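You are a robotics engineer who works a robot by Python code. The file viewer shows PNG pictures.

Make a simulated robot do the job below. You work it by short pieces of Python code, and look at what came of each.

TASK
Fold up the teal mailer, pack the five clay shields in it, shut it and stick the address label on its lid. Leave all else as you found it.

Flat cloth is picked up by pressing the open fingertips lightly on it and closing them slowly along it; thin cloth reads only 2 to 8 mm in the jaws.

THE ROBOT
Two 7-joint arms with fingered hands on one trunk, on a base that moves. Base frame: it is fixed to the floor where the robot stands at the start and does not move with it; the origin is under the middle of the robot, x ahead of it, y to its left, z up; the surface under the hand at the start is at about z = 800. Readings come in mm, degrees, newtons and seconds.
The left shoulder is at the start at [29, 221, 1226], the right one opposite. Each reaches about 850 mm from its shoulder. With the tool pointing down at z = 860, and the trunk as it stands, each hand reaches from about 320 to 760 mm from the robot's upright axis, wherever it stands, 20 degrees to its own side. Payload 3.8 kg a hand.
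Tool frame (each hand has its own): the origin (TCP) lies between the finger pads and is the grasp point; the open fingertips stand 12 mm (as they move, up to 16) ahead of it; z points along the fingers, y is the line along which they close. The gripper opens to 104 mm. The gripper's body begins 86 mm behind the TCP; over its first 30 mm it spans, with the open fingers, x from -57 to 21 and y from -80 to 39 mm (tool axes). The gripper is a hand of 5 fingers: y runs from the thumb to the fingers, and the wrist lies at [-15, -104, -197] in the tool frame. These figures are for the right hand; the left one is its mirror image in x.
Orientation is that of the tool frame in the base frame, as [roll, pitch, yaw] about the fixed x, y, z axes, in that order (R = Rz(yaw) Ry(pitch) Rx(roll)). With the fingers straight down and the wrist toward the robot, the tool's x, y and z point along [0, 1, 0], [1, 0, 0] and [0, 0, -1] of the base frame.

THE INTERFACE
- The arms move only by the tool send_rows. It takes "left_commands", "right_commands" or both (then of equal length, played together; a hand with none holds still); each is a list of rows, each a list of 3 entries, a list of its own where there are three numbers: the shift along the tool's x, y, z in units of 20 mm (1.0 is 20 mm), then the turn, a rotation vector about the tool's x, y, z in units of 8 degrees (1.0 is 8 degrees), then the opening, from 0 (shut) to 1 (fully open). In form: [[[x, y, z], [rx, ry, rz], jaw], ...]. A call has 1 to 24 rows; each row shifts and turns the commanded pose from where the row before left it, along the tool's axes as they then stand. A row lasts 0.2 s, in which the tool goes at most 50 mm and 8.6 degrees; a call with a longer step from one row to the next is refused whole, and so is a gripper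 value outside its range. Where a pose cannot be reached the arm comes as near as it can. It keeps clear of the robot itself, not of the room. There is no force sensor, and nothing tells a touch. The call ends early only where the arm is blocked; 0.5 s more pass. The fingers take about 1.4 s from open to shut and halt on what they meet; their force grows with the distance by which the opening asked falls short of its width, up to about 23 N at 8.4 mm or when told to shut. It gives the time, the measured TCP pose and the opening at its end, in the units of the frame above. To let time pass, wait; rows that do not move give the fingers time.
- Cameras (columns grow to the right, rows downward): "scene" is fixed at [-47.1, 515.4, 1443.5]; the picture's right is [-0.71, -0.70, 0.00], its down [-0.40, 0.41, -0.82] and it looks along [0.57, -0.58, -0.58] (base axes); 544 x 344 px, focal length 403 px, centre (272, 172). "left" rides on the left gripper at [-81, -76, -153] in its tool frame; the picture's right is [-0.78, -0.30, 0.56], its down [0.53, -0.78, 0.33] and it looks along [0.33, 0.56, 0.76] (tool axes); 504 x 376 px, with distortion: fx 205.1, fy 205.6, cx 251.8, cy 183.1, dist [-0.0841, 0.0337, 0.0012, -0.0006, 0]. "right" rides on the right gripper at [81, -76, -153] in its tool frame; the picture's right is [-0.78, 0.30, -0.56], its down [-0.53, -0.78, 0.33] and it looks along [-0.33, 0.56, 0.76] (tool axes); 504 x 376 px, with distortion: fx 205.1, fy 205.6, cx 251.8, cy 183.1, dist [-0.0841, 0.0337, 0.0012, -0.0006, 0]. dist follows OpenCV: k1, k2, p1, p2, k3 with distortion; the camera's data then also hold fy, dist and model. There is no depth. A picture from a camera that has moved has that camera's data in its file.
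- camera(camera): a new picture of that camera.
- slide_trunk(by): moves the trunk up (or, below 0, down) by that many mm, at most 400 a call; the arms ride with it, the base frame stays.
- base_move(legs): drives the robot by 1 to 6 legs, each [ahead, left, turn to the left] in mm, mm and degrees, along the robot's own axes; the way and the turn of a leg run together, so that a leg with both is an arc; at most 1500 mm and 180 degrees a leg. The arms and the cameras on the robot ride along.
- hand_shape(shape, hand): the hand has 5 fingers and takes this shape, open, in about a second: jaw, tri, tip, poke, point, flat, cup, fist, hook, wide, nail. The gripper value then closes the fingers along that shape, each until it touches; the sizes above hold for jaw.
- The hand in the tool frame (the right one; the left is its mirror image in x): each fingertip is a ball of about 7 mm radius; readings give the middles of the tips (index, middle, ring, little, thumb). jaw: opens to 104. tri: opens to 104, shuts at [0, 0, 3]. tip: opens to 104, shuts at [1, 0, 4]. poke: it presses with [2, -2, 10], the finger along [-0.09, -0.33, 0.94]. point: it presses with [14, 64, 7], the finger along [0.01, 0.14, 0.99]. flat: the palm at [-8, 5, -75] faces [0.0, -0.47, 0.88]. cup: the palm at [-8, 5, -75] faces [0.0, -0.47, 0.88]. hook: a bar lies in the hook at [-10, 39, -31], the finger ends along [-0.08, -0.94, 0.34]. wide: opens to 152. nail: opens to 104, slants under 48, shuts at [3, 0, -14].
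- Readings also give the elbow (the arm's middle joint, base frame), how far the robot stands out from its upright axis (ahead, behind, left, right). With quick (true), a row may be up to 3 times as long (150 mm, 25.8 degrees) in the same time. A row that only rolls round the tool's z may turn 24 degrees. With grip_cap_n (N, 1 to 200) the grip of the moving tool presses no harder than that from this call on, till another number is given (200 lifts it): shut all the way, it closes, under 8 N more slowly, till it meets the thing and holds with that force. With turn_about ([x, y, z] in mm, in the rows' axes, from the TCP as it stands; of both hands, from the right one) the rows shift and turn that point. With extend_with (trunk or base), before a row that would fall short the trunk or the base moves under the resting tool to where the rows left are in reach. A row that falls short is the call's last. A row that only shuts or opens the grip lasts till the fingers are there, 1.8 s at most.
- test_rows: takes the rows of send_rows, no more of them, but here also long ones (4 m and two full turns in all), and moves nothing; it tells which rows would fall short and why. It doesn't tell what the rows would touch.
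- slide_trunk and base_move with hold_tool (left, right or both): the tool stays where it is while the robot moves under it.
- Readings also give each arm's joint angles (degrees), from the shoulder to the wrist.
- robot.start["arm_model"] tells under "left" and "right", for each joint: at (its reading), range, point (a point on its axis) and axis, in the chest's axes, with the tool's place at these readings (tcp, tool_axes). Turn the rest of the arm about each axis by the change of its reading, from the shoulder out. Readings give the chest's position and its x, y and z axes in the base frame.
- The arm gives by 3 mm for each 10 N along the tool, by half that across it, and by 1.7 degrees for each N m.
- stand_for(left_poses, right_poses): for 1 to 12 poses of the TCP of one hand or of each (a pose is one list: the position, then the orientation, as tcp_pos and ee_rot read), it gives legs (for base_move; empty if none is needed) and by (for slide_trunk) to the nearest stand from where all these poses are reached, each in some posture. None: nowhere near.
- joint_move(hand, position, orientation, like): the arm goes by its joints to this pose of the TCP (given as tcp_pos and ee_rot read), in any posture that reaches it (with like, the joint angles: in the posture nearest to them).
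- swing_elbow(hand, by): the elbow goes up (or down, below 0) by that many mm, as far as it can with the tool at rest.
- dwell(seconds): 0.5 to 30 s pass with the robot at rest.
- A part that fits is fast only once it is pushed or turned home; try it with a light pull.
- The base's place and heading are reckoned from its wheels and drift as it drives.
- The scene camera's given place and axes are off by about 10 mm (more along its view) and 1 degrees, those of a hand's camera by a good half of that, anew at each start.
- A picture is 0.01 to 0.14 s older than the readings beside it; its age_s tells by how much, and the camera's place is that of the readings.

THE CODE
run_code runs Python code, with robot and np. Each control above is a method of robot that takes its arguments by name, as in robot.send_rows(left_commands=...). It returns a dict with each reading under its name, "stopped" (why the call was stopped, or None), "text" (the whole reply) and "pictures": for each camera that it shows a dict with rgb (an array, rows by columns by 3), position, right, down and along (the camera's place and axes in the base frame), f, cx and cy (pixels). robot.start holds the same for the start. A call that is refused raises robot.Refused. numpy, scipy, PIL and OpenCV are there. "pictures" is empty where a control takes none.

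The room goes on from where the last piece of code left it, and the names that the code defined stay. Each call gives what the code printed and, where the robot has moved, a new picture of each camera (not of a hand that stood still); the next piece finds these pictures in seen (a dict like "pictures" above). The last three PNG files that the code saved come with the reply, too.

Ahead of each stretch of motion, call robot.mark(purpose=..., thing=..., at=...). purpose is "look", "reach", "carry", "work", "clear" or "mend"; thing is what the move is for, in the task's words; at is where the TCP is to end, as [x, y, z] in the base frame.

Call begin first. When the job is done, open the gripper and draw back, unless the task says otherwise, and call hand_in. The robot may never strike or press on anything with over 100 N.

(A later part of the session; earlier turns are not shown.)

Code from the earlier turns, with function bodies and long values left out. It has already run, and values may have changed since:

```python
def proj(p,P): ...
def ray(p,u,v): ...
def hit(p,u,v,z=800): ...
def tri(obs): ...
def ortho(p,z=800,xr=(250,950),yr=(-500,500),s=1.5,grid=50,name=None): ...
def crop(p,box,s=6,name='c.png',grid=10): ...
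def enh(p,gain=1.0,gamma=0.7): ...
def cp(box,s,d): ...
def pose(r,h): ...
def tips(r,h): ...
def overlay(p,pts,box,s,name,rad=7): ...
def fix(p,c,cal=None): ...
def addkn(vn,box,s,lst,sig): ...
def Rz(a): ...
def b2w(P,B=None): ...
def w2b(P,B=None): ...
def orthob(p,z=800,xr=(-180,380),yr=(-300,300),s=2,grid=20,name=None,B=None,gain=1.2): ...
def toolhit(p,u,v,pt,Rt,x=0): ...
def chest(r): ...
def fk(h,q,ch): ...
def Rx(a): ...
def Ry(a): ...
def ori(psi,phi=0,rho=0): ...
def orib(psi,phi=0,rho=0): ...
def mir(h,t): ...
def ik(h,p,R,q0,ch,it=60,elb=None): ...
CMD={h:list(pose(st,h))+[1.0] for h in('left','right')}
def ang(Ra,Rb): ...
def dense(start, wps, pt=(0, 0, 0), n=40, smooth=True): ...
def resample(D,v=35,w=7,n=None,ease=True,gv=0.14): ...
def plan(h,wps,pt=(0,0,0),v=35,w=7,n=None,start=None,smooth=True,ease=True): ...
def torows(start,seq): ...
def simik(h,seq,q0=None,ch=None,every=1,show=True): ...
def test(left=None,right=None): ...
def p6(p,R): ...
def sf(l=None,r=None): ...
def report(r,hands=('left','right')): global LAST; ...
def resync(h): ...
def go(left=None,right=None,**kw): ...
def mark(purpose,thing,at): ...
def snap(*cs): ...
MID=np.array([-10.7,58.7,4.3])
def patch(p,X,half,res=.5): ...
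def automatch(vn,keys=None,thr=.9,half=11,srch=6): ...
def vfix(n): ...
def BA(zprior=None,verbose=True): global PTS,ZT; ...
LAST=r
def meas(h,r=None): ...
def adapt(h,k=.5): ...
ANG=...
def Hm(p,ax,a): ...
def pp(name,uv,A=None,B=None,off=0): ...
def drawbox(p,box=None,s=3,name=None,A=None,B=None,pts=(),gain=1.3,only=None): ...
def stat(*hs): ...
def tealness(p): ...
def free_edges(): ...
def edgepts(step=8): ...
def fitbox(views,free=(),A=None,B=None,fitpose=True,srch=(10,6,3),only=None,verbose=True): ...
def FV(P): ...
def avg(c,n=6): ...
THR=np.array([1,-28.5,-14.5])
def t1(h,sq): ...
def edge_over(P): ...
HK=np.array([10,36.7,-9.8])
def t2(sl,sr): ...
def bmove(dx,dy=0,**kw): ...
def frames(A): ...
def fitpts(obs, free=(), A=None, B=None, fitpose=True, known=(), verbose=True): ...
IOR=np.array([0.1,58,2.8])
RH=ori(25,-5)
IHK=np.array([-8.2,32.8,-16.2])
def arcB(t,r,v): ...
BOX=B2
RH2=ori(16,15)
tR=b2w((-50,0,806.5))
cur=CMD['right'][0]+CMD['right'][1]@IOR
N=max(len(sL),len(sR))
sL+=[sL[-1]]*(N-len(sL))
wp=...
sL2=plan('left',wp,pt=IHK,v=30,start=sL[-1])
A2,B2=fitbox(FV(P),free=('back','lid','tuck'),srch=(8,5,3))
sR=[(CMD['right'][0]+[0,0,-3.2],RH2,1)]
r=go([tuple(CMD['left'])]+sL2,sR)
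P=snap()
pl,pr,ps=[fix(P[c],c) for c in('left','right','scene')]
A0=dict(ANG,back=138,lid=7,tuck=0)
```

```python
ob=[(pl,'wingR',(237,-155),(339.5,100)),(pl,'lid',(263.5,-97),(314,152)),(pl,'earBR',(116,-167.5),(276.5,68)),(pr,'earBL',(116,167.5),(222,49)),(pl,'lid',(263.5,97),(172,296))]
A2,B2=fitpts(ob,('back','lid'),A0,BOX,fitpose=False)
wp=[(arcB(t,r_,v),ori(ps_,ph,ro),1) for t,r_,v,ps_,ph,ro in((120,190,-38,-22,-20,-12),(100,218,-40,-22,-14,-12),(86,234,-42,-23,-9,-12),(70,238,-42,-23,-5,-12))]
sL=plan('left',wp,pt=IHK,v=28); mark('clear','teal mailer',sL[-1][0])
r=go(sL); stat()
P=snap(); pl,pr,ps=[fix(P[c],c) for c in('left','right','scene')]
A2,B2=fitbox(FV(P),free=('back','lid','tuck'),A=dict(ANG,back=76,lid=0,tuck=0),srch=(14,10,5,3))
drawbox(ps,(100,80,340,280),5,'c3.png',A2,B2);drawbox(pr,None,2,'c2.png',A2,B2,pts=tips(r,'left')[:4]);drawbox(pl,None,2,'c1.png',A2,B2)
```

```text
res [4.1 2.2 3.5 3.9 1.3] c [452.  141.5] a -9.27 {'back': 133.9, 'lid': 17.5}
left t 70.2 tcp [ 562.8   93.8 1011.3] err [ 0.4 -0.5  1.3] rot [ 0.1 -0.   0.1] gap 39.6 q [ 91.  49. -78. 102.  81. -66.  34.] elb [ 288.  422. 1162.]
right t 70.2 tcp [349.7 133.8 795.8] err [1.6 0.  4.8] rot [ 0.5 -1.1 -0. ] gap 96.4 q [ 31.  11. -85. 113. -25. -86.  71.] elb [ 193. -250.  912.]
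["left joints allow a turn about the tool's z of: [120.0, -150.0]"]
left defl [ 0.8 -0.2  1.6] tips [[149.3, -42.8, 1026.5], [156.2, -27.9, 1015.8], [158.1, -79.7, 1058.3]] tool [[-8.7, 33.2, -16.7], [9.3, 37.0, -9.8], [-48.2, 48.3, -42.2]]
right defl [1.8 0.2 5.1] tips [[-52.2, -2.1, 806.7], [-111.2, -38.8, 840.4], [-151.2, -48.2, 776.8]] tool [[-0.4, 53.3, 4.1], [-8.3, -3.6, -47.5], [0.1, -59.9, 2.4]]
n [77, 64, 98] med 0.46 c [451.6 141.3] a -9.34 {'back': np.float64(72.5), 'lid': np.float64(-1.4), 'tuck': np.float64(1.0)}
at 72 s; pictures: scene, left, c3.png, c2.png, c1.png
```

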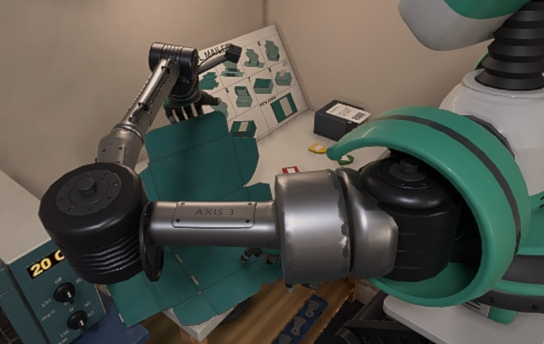

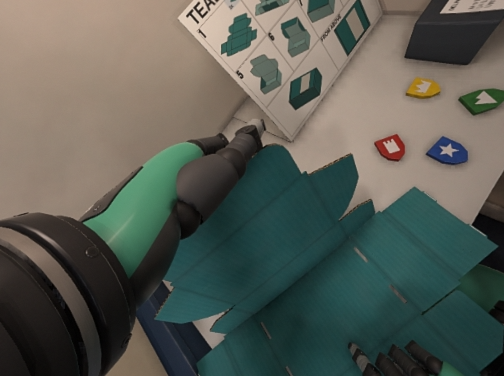

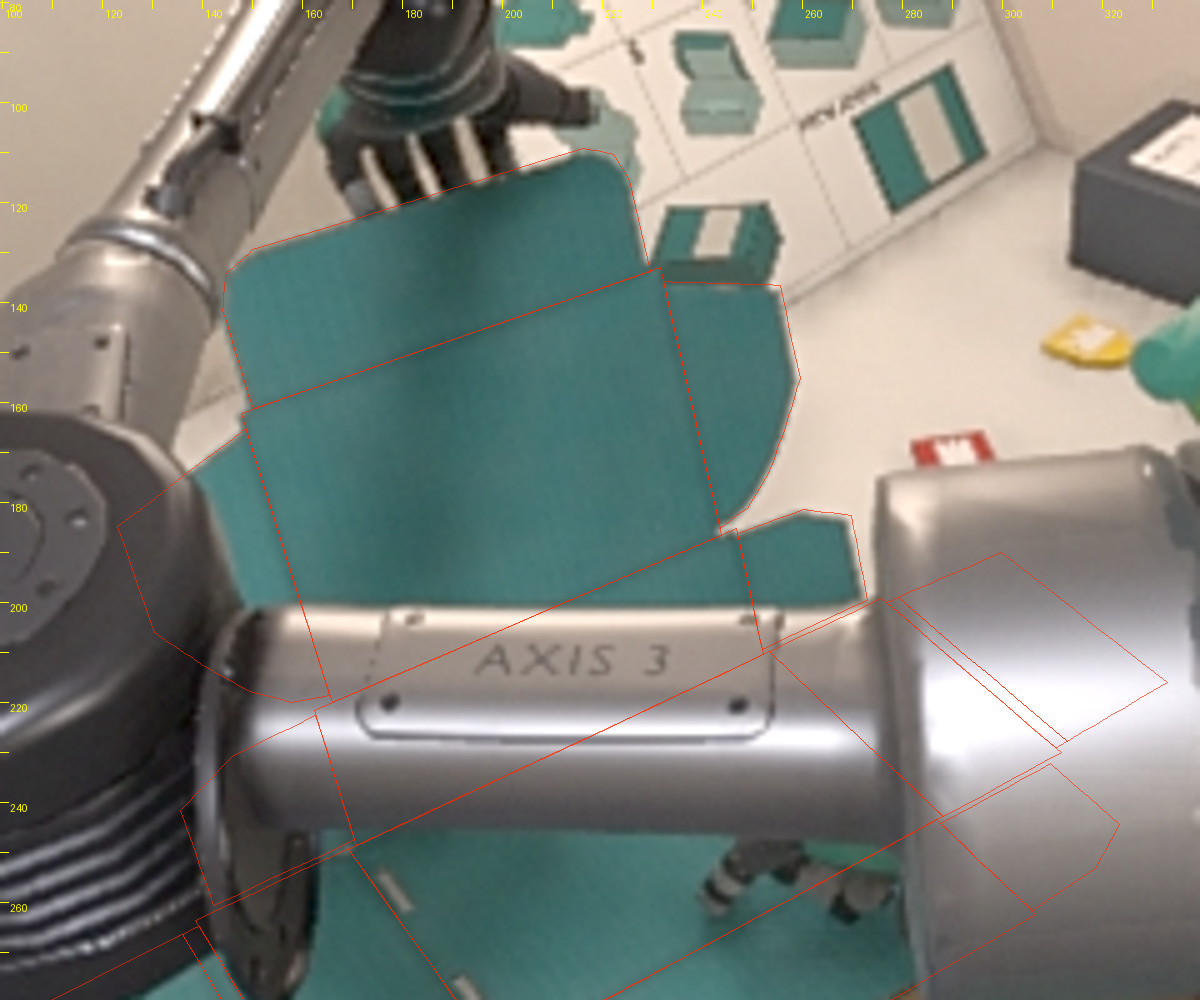

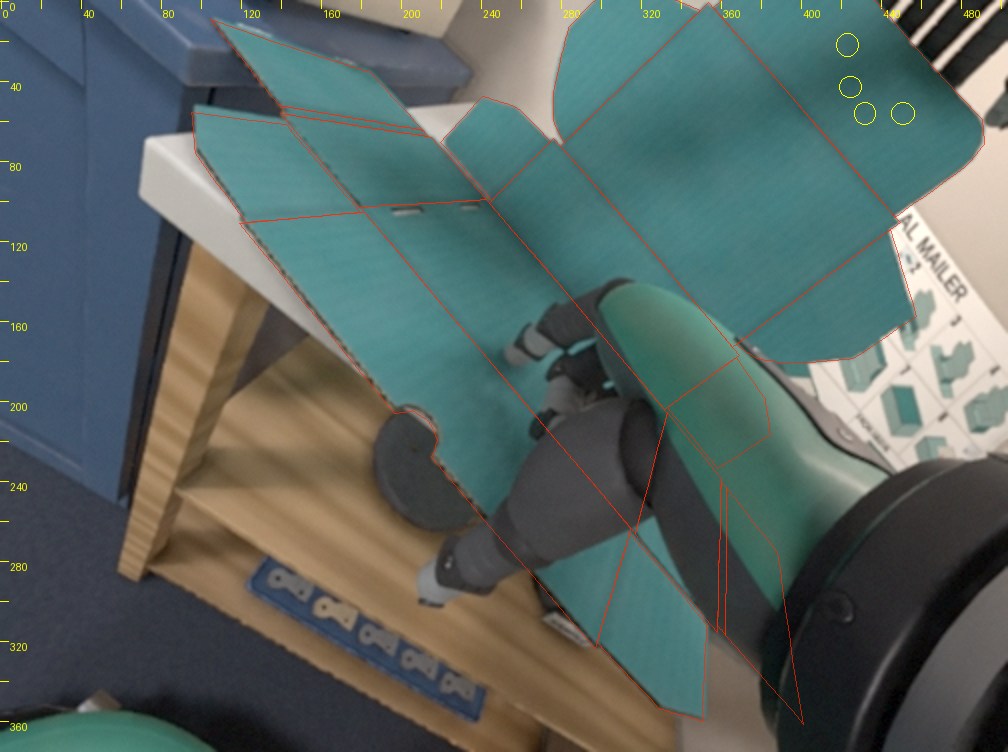

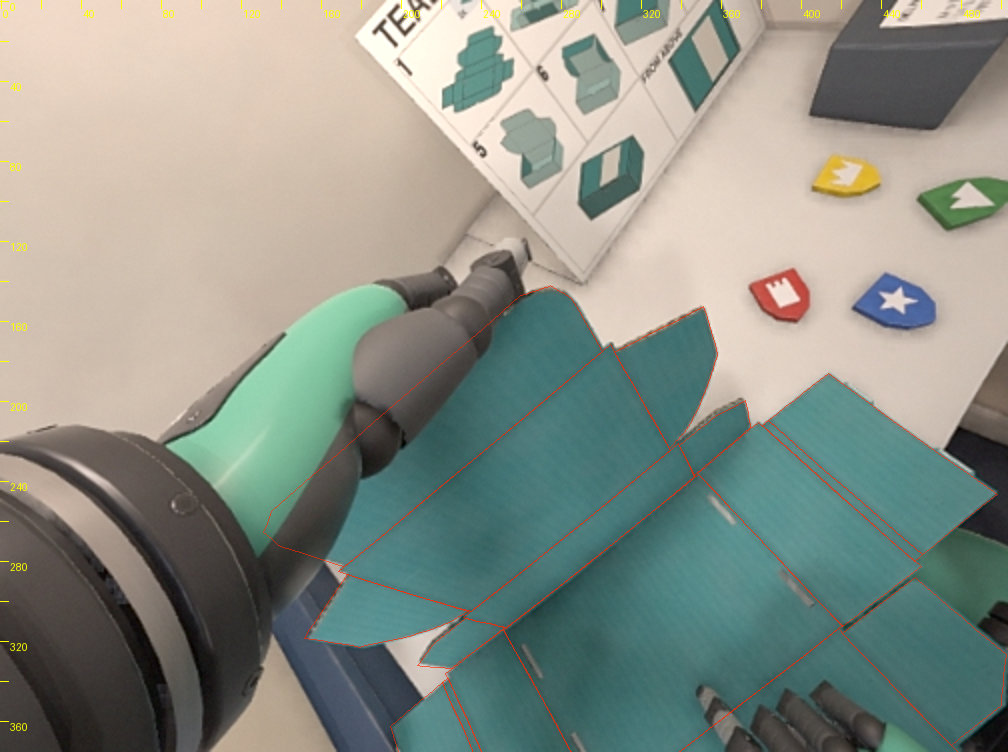

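```python
sL=plan('left',[(arcB(60,239,-42),ori(-23,-3,-13),1),(arcB(50,241,-42),ori(-23,-1,-13),1)],pt=IHK,v=22); mark('clear','teal mailer',sL[-1][0])
r=go(sL); stat()
P=snap(); pl,pr,ps=[fix(P[c],c) for c in('left','right','scene')]
A2,B2=fitbox(FV(P),free=('back','lid','tuck'),A=dict(ANG,back=60,lid=0,tuck=0),srch=(14,10,5,3))
drawbox(pr,None,2,'c2.png',A2,B2,pts=tips(r,'left')[:4])
```

```text
left t 73.9 tcp [636.4  81.  968. ] err [ 0.9 -0.3 -0.5] rot [ 0.1 -0.  -0.2] gap 39.6 q [ 86.  40. -78.  85.  78. -57.  26.] elb [ 314.  383. 1134.]
right t 73.9 tcp [349.6 133.8 795.8] err [1.5 0.  4.8] rot [ 0.5 -1.1 -0. ] gap 96.4 q [ 31.  11. -85. 113. -25. -86.  71.] elb [ 193. -250.  912.]
["left joints allow a turn about the tool's z of: [80.0, -120.0]"]
left defl [0.9 0.2 0.4] tips [[223.1, -42.8, 985.7], [230.5, -28.1, 974.8], [230.3, -78.4, 1019.1]] tool [[-8.7, 33.2, -16.7], [9.3, 37.0, -9.8], [-48.2, 48.3, -42.2]]
right defl [1.4 0.3 4.9] tips [[-52.3, -2.1, 806.7], [-111.3, -38.8, 840.4], [-151.3, -48.2, 776.8]] tool [[-0.4, 53.3, 4.1], [-8.3, -3.6, -47.5], [0.1, -59.9, 2.4]]
n [44, 62, 92] med 0.43 c [451.9 141.7] a -9.25 {'back': np.float64(71.5), 'lid': np.float64(-0.4), 'tuck': np.float64(2.1)}
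at 75 s; pictures: scene, left, c2.png
```

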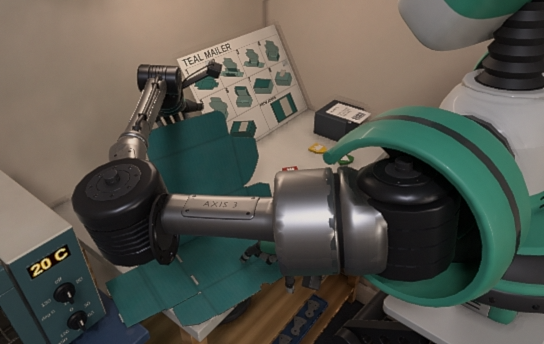

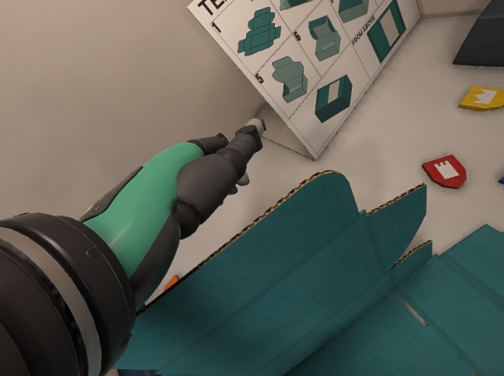

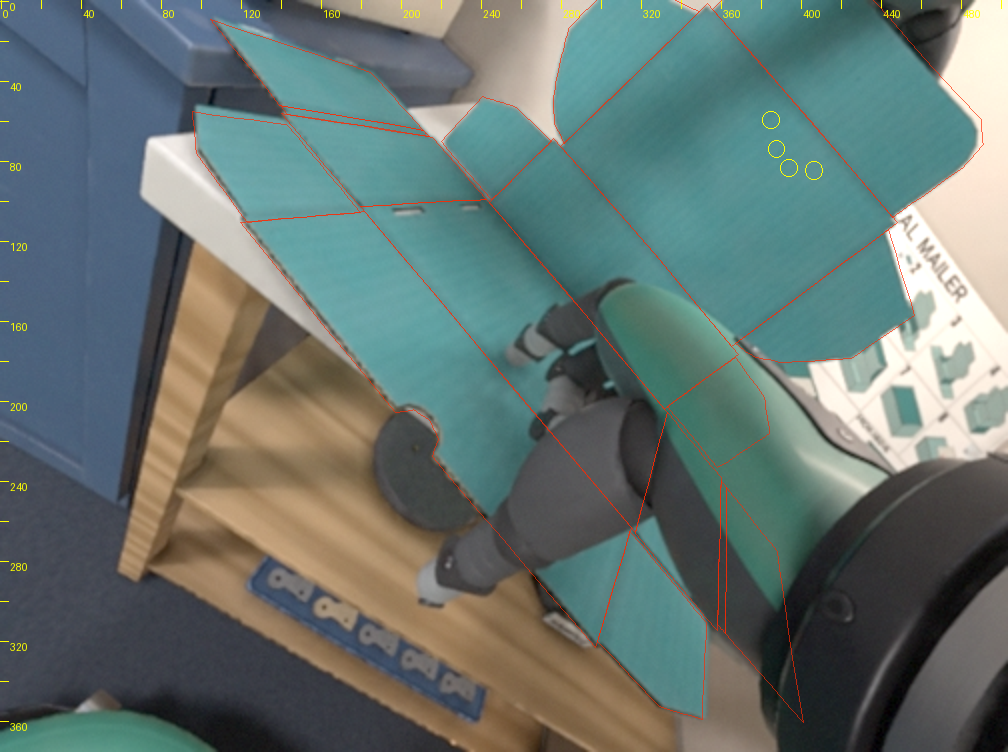

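```python
BOX=B2; ANG.update(A2); adapt('left',.4)
def wallB(t,r,v,off=8.3):
    c,s=np.cos(np.radians(t)),np.sin(np.radians(t)); return b2w((67+r*c+off*s,v,801.2+r*s-off*c))
tab=((72,228,-27,-23,-6,-12),(100,208,-25,-22,-14,-12),(120,180,-23,-22,-20,-12),(133,130,-21,-21,-25,-12),(145,80,-20,-20,-25,-12),(156,54,-20,-20,-24,-12))
wp=[(wallB(t,r_,v,12 if t<110 else 8.3),ori(ps_,ph,ro),1) for t,r_,v,ps_,ph,ro in tab]
sL=plan('left',wp,pt=HK,v=30); mark('work','teal mailer',sL[-1][0])
print(w2b(sL[-1][0]+np.array(LAST['left_fingertips'])@sL[-1][1].T).round(1))
t2(sL,None)
r=go(sL); stat(); print(w2b(tips(r,'left')).round(1))
P=snap(); pl,pr,ps=[fix(P[c],c) for c in('left','right','scene')]
A0=dict(ANG,back=156,lid=-8,tuck=0)
drawbox(pr,None,2,'c2.png',A0,pts=tips(r,'left')[:4]);drawbox(pl,None,3,'c1.png',A0)
```

```text
[[ 17.5 -36.3 842.2]
 [ 21.2 -20.7 830.8]
 [ 21.3  -0.8 834.9]
 [ 23.3  20.6 846.9]
 [ 34.8 -75.3 867.2]]
15 ['every row is in reach']
left t 79.8 tcp [433.9 121.1 846.1] err [ 2.6 -2.3  7.4] rot [-0.1 -1.1 -0.2] gap 38.6 q [ 78.  57. -89. 115.  75. -63.  40.] elb [ 250.  449. 1117.]
right t 79.8 tcp [349.2 133.7 795.9] err [ 1.1 -0.1  4.9] rot [ 0.5 -1.1 -0. ] gap 96.7 q [ 31.  11. -85. 113. -25. -86.  71.] elb [ 193. -250.  912.]
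["left joints allow a turn about the tool's z of: [180.0, -160.0]"]
left defl [ 2.9 -2.   7.7] tips [[20.1, -37.7, 849.8], [22.1, -19.6, 845.8], [37.0, -77.3, 875.5]] tool [[-8.1, 33.0, -16.2], [10.5, 31.7, -15.4], [-48.2, 48.3, -42.2]]
right defl [0.7 0.3 5.1] tips [[-52.6, -2.5, 806.8], [-111.6, -39.2, 840.5], [-151.6, -48.5, 776.9]] tool [[-0.4, 53.3, 4.1], [-8.3, -3.6, -47.5], [0.1, -59.9, 2.4]]
[[ 20.1 -37.7 849.8]
 [ 22.1 -19.6 845.8]
 [ 23.9  -2.4 843. ]
 [ 26.2  18.6 855.2]
 [ 37.  -77.3 875.5]]
at 81 s; pictures: scene, left, c2.png, c1.png
```

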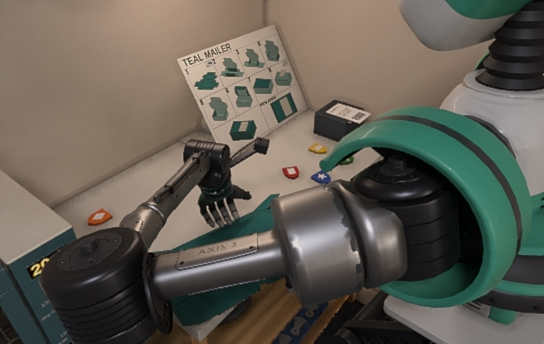

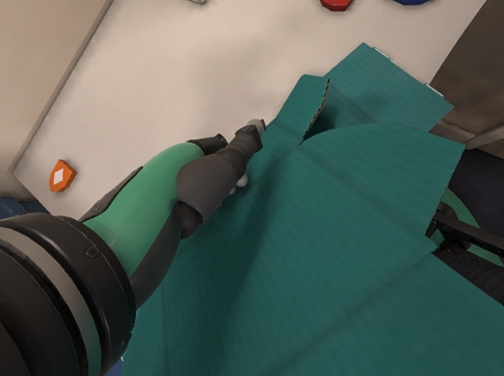

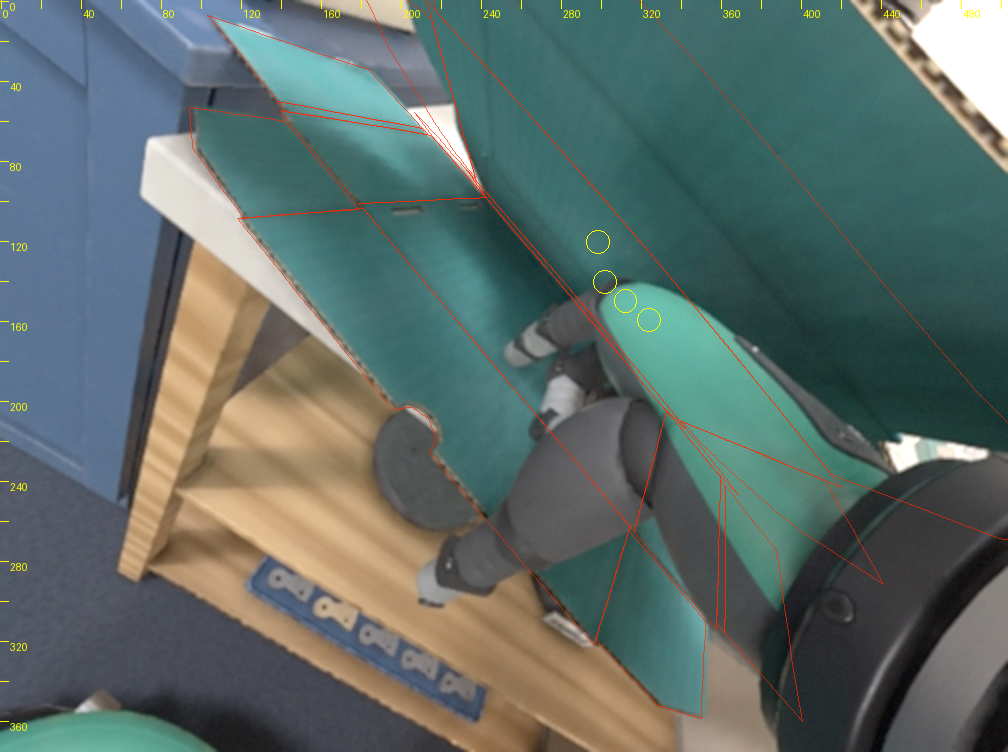

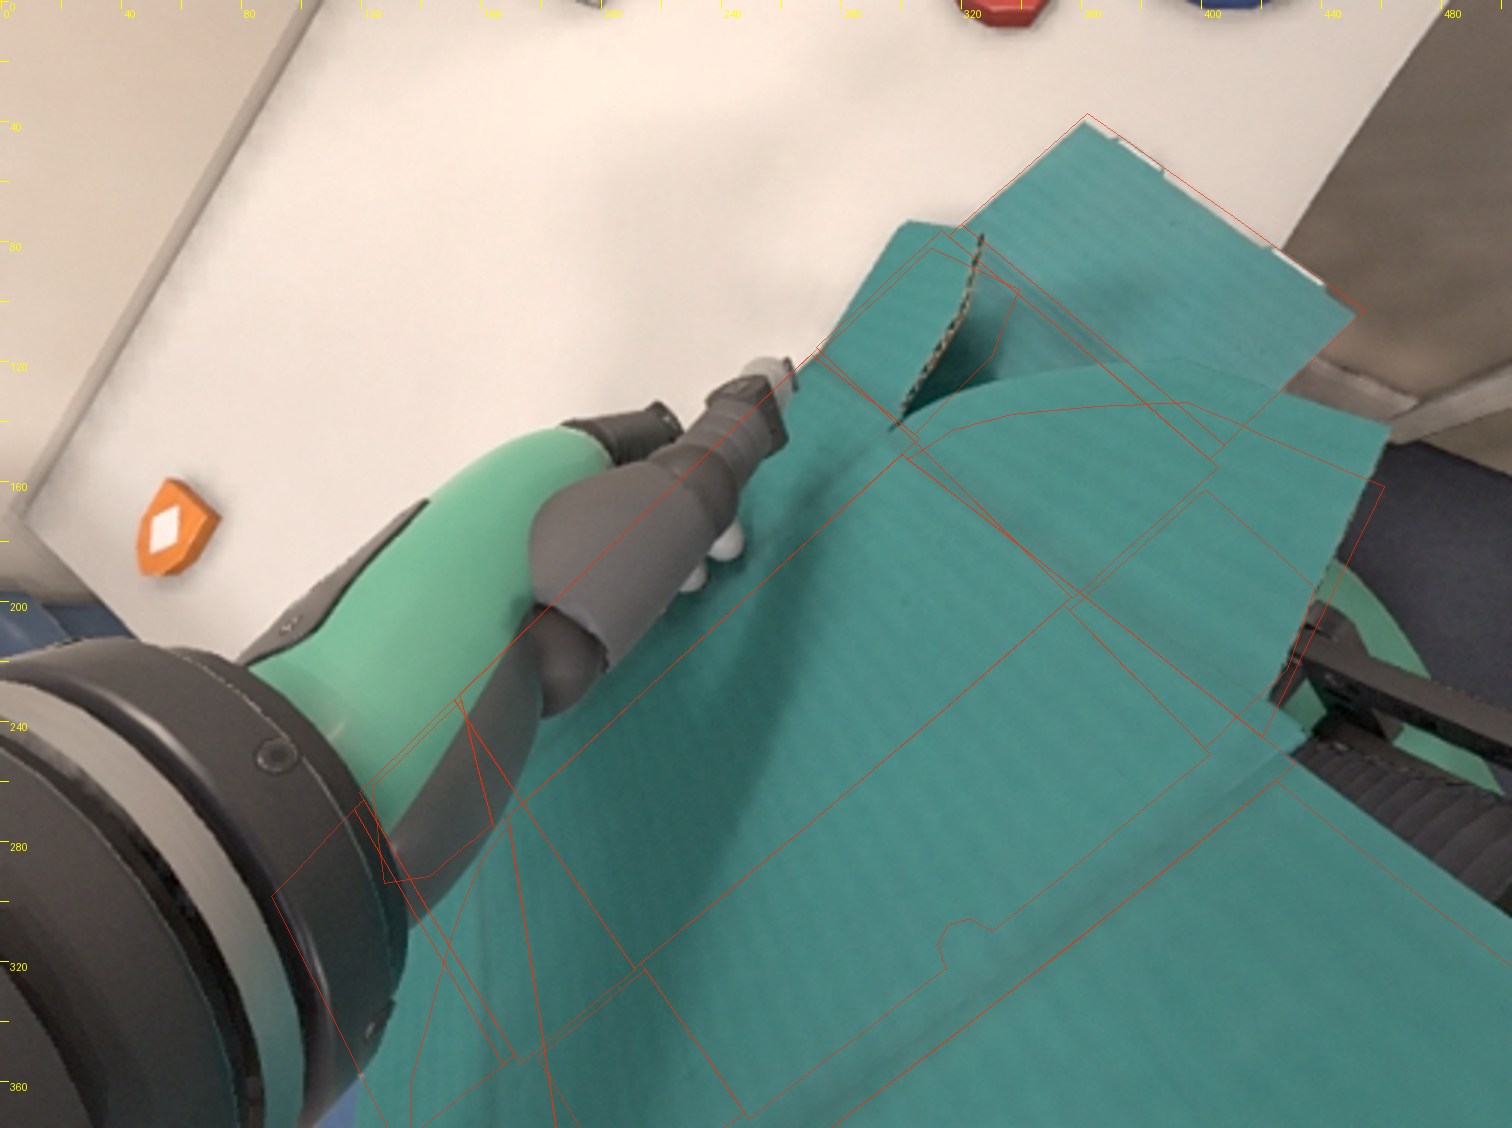

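```python
tab=((140,75,-20,-20,-25,-12),(128,135,-21,-21,-25,-12),(116,185,-23,-22,-20,-12),(98,212,-25,-22,-14,-12),(80,230,-27,-23,-8,-12),(68,238,-27,-23,-6,-12))
wp=[(wallB(t,r_,v,9),ori(ps_,ph,ro),1) for t,r_,v,ps_,ph,ro in tab]
sL=plan('left',wp,pt=HK,v=32); mark('clear','teal mailer',sL[-1][0])
r=go(sL); stat()
P=snap(); pl,pr,ps=[fix(P[c],c) for c in('left','right','scene')]
A2,B2=fitbox(FV(P),free=('back','lid','tuck','earBL','earBR'),A=dict(ANG,back=76,lid=0,tuck=0),srch=(14,10,5,3))
drawbox(pr,None,2,'c2.png',A2,B2,pts=tips(r,'left')[:4]);drawbox(pl,None,2,'c1.png',A2,B2)
```

```text
left t 84.8 tcp [ 569.7   92.  1013.2] err [-1.4 -1.1 -1.6] rot [ 0.   0.1 -0. ] gap 39.9 q [ 92.  47. -78. 100.  83. -67.  33.] elb [ 293.  415. 1159.]
right t 84.8 tcp [349.3 134.  796. ] err [1.2 0.2 5. ] rot [ 0.4 -1.1 -0. ] gap 97.1 q [ 31.  11. -85. 114. -25. -86.  70.] elb [ 196. -248.  909.]
["left joints allow a turn about the tool's z of: [110.0, -140.0]"]
left defl [-1.2 -1.1 -0.8] tips [[156.5, -43.5, 1027.2], [164.3, -27.7, 1018.1], [165.9, -81.0, 1059.2]] tool [[-8.1, 33.0, -16.2], [10.6, 37.3, -11.3], [-48.2, 48.3, -42.2]]
right defl [1.2 0.1 5.1] tips [[-52.5, -2.2, 806.9], [-111.6, -38.8, 840.6], [-151.5, -48.2, 777.0]] tool [[-0.4, 53.3, 4.1], [-8.3, -3.6, -47.5], [0.1, -59.9, 2.4]]
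n [65, 64, 96] med 0.46 c [451.2 142.2] a -9.43 {'back': np.float64(80.8), 'lid': np.float64(-0.6), 'tuck': np.float64(-0.6), 'earBL': np.float64(-7.8), 'earBR': np.float64(-4.6)}
at 86 s; pictures: scene, left, c2.png, c1.png
```

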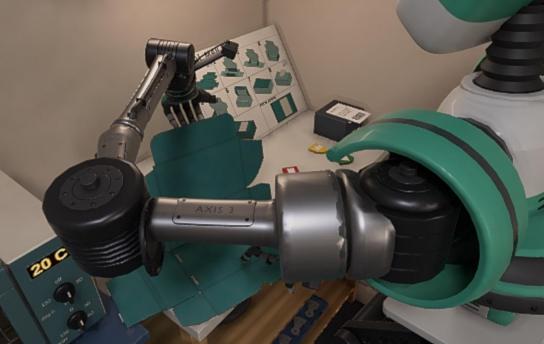

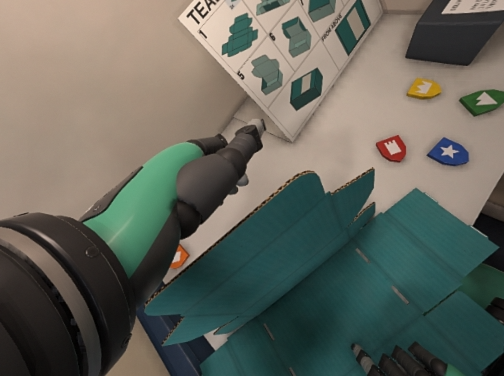

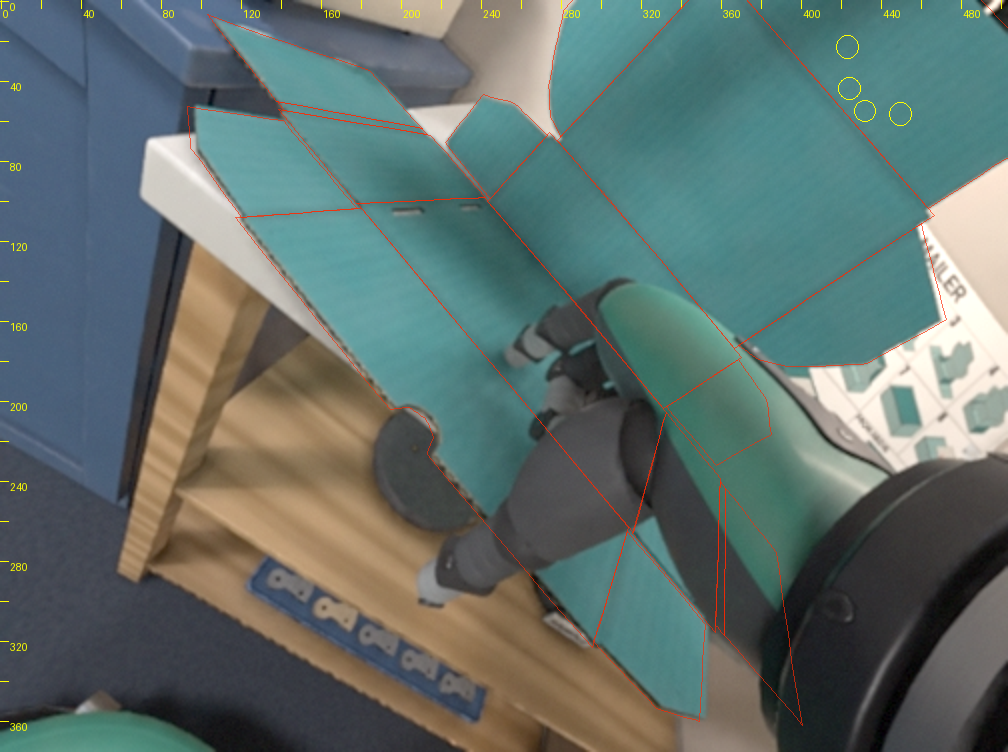

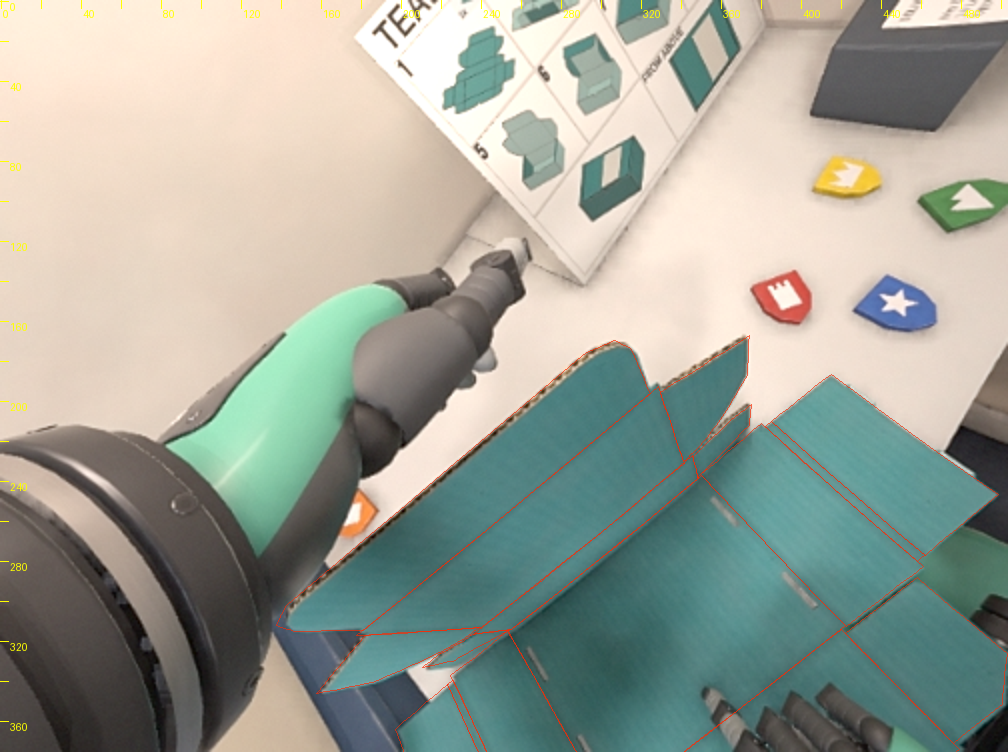

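```python
BOX=B2; ANG.update(A2); adapt('left',.5)
MIDL=mir('left',MID)
RLhold=orib(-88,-3); tL=b2w((17,25,807.0))
s1=plan('left',[(b2w((150,-20,1075)),ori(-30,-6,-10),1),(b2w((90,10,1090)),ori(-48,-5,-5),1),(b2w((25,30,1050)),ori(-68,-4,0),1)],pt=HK,v=40)
s2=plan('left',[(b2w((15,25,930)),RLhold,1),(tL+[0,0,25],RLhold,1)],pt=MIDL,v=40,start=s1[-1]); s3=plan('left',[(tL,RLhold,1)],pt=MIDL,v=10,start=s2[-1])
t2(s1+s2+s3,None); simik('left',s1+s2+s3,every=3)
print(w2b(s1[-1][0]+np.array([[-6,59,3],[44,57,-19],[0,-60,2]])@s1[-1][1].T).round())
```

```text
21 ['every row is in reach']
0 [ 570.   95. 1032.] q [ 94.  47. -77.  99.  85. -69.  31.] e0.0 elb [ 294.  414. 1168.] wr [ 517.  180. 1232.]
3 [ 531.  137. 1082.] q [ 97.  54. -72. 103.  96. -75.  11.] e0.0 elb [ 267.  441. 1181.] wr [ 492.  223. 1285.]
6 [ 481.  182. 1070.] q [ 93.  66. -69. 112. 105. -76. -12.] e0.0 elb [ 217.  476. 1173.] wr [ 454.  271. 1274.]
9 [ 457.  203. 1032.] q [ 88.  73. -69. 116. 109. -73. -29.] e0.0 elb [ 188.  491. 1164.] wr [ 442.  294. 1236.]
12 [462. 222. 961.] q [ 80.  70. -72. 107. 114. -75. -58.] e0.0 elb [ 198.  485. 1144.] wr [ 479.  315. 1164.]
15 [468. 224. 858.] q [ 72.  65. -78. 100. 111. -68. -72.] e0.0 elb [ 211.  473. 1114.] wr [ 495.  315. 1061.]
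18 [469. 223. 827.] q [ 69.  64. -79.  97. 110. -65. -74.] e0.0 elb [ 215.  469. 1104.] wr [ 496.  315. 1029.]
20 [469. 223. 814.] q [ 68.  63. -79.  96. 109. -64. -75.] e0.0 elb [ 216.  467. 1100.] wr [ 496.  315. 1017.]
[[  22.    3. 1036.]
 [  65.   30. 1058.]
 [ -34.  108. 1045.]]
at 89 s; pictures: scene
```

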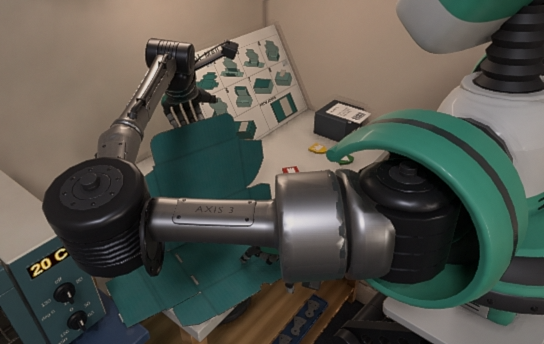

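```python
mark('reach','teal mailer',tL-RLhold@MIDL)
r=go(s1)
r=robot.hand_shape(shape='jaw',hand='left'); report(r); adapt('left',.5)
s2=plan('left',[(b2w((15,25,930)),RLhold,1),(tL+[0,0,25],RLhold,1)],pt=MIDL,v=40); s3=plan('left',[(tL,RLhold,1)],pt=MIDL,v=10,start=s2[-1])
RRf=ori(12,28)
sR=[tuple(CMD['right'])]*3+plan('right',[(CMD['right'][0]+[-2,0,19],RH2,1),(b2w((-154,-86,792))-RRf@THR,RRf,.42)],n=len(s2+s3)-3)
r=go(s2+s3,sR); stat()
P=snap(); pl,pr,ps=[fix(P[c],c) for c in('left','right','scene')]
A2,B2=fitbox(FV(P),free=('back','lid','earBL','earBR'),srch=(8,5,3))
drawbox(pr,None,2,'c2.png',A2,B2,pts=tips(r,'right')[[0,4]]);drawbox(pl,None,2,'c1.png',A2,B2)
```

```text
left t 91.5 tcp [ 454.6  197.8 1042. ] err [-3.  -0.7 -0.8] rot [-0.4  0.1  0.2] gap 39.9 q [ 88.  73. -68. 117. 107. -73. -24.] elb [ 188.  491. 1164.]
right t 91.5 tcp [349.4 133.9 796. ] err [1.3 0.1 5. ] rot [ 0.5 -1.1 -0. ] gap 97.1 q [ 31.  11. -85. 114. -25. -86.  70.] elb [ 196. -248.  909.]
["left joints allow a turn about the tool's z of: [150.0, -190.0]"]
left t 92.6 tcp [ 455.   198.3 1042.4] err [-2.6 -0.2 -0.4] rot [-0.1 -0.   0.1] gap 96.3 q [ 88.  72. -68. 117. 107. -73. -24.] elb [ 188.  491. 1165.]
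right t 92.6 tcp [349.4 134.  796. ] err [1.3 0.2 5. ] rot [ 0.5 -1.1 -0. ] gap 97.1 q [ 31.  11. -85. 114. -25. -86.  70.] elb [ 196. -248.  909.]
left t 95.8 tcp [470.3 222.9 817.1] err [ 1.2 -0.5  2.7] rot [-0.5 -0.2 -0.1] gap 97.3 q [ 67.  62. -79.  96. 110. -64. -76.] elb [ 215.  465. 1099.]
right t 95.8 tcp [316.7  86.9 791.1] err [-0.  -1.4 -1.5] rot [ 0.  -0.2  0.1] gap 43.8 q [ 28.  20. -95. 119. -45. -89.  82.] elb [ 172. -295.  907.]
["left joints allow a turn about the tool's z of: [130.0, -210.0]", "right joints allow a turn about the tool's z of: [70.0, -130.0]"]
left defl [ 1.2 -0.8  2.1] tips [[1.8, 26.7, 810.8], [17.3, 24.7, 812.0], [3.7, 142.8, 817.4]] tool [[-5.7, 56.1, 3.8], [9.7, 58.6, 2.6], [0.2, -60.1, 2.3]]
right defl [ 0.8 -1.1 -1.8] tips [[-107.2, -68.6, 817.7], [-144.5, -93.7, 831.3], [-154.0, -87.6, 790.3]] tool [[1.4, 28.7, -14.8], [-8.3, -3.6, -47.5], [0.9, -28.8, -14.5]]
n [88, 53, 97] med 0.42 c [450.  141.3] a -9.21 {'back': np.float64(78.9), 'lid': np.float64(0.4), 'earBL': np.float64(-3.3), 'earBR': np.float64(-5.6)}
at 96 s; pictures: scene, right, left, c2.png, c1.png
```

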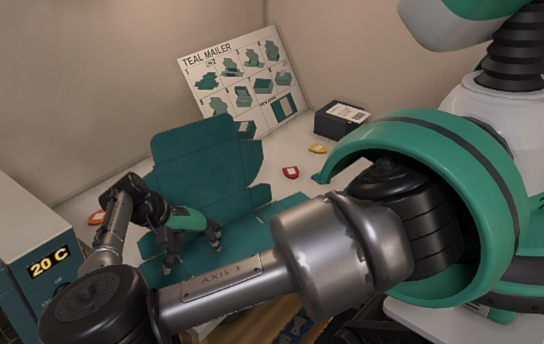

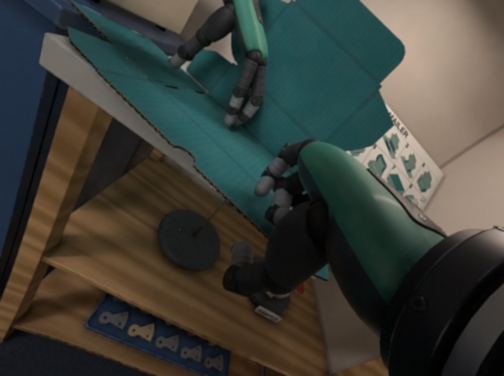

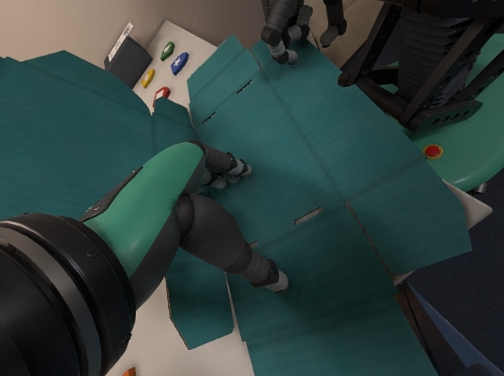

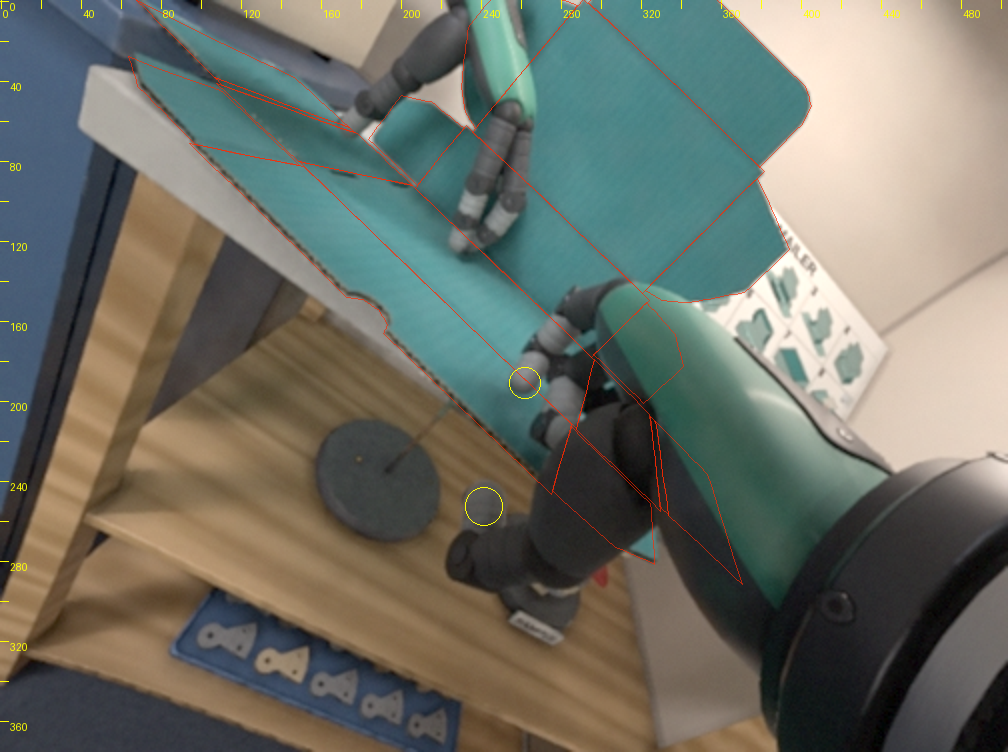

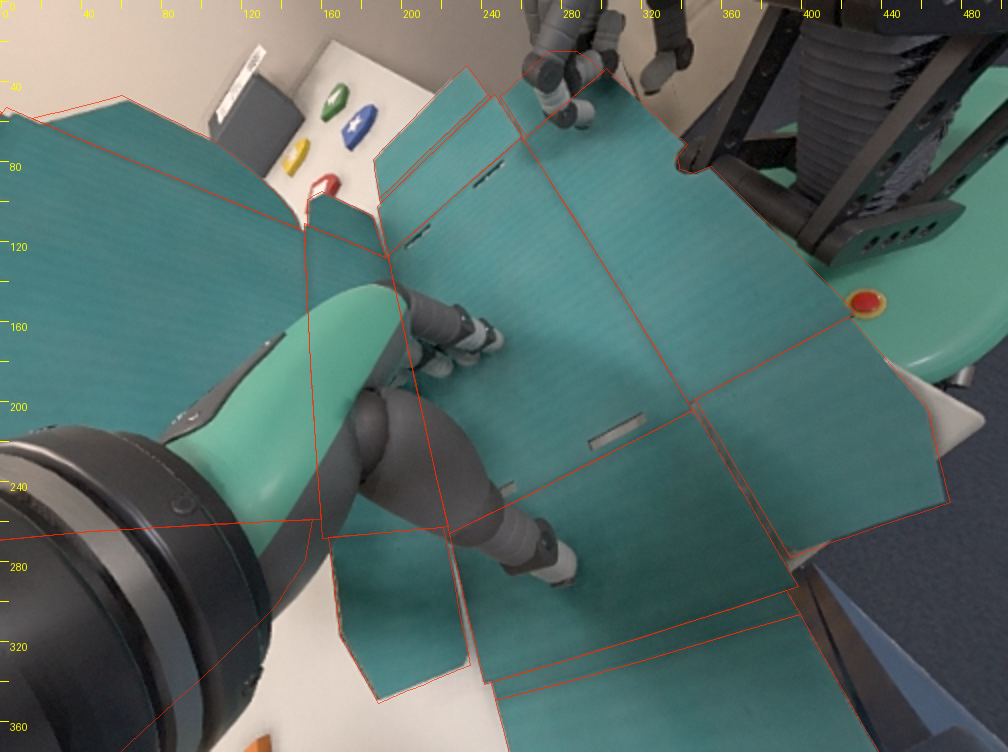

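```python
BOX=B2; ANG.update(A2); adapt('right',.5)
def wallF(t,r,v,off=8.3):
    c,s=np.cos(np.radians(t)),np.sin(np.radians(t)); return b2w((-67-r*c-off*s,v,801.2+r*s-off*c))
tab=((0,54,-80,12,28,11),(20,52,-79,12,28,8.3),(45,50,-78,13,26,8.3),(70,50,-78,15,24,8.3),(95,50,-78,17,22,8.3),(120,52,-78,18,20,8.3),(138,53,-78,18,20,8.3))
wp=[(wallF(t,r_,v,of),ori(ps_,ph),.42) for t,r_,v,ps_,ph,of in tab]
sR=plan('right',wp,pt=THR,v=14); mark('work','teal mailer',sR[-1][0])
sL=[(CMD['left'][0]+[0,0,-1],RLhold,1)]
t2(sL,sR)
r=go(sL,sR); stat()
P=snap(); pl,pr,ps=[fix(P[c],c) for c in('left','right','scene')]
A0=dict(ANG,front=138)
drawbox(pr,None,2,'c2.png',A0,pts=tips(r,'right')[[0,4]]);drawbox(pl,None,3,'c1.png',A0,pts=tips(r,'right')[[0,4]])
```

```text
13 ['every row is in reach']
left t 99.1 tcp [473.8 222.4 818.1] err [ 4.7 -1.   4.7] rot [-1.3 -0.6  0.6] gap 101.3 q [ 67.  63. -78.  96. 110. -64. -76.] elb [ 215.  466. 1102.]
right t 99.1 tcp [434.7  76.1 838.7] err [-0.6 -2.3 -0.3] rot [ 0.1 -0.1  0.1] gap 43.1 q [ 39.  23. -77. 120. -14. -77.  66.] elb [ 230. -310.  940.]
["left joints allow a turn about the tool's z of: [130.0, -210.0]", "right joints allow a turn about the tool's z of: [70.0, -260.0]"]
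left defl [ 5.1 -0.5  5.9] tips [[7.2, 24.7, 813.7], [22.8, 26.3, 811.9], [8.1, 144.0, 817.7]] tool [[-5.8, 59.1, 2.5], [9.8, 58.2, 4.5], [0.2, -60.1, 2.3]]
right defl [-0.1 -1.9  0.2] tips [[15.5, -56.0, 860.7], [-18.6, -83.9, 882.2], [-33.7, -79.9, 843.2]] tool [[0.3, 29.1, -12.8], [-8.8, -4.0, -47.8], [1.6, -28.3, -15.1]]
at 99 s; pictures: scene, right, left, c2.png, c1.png
```

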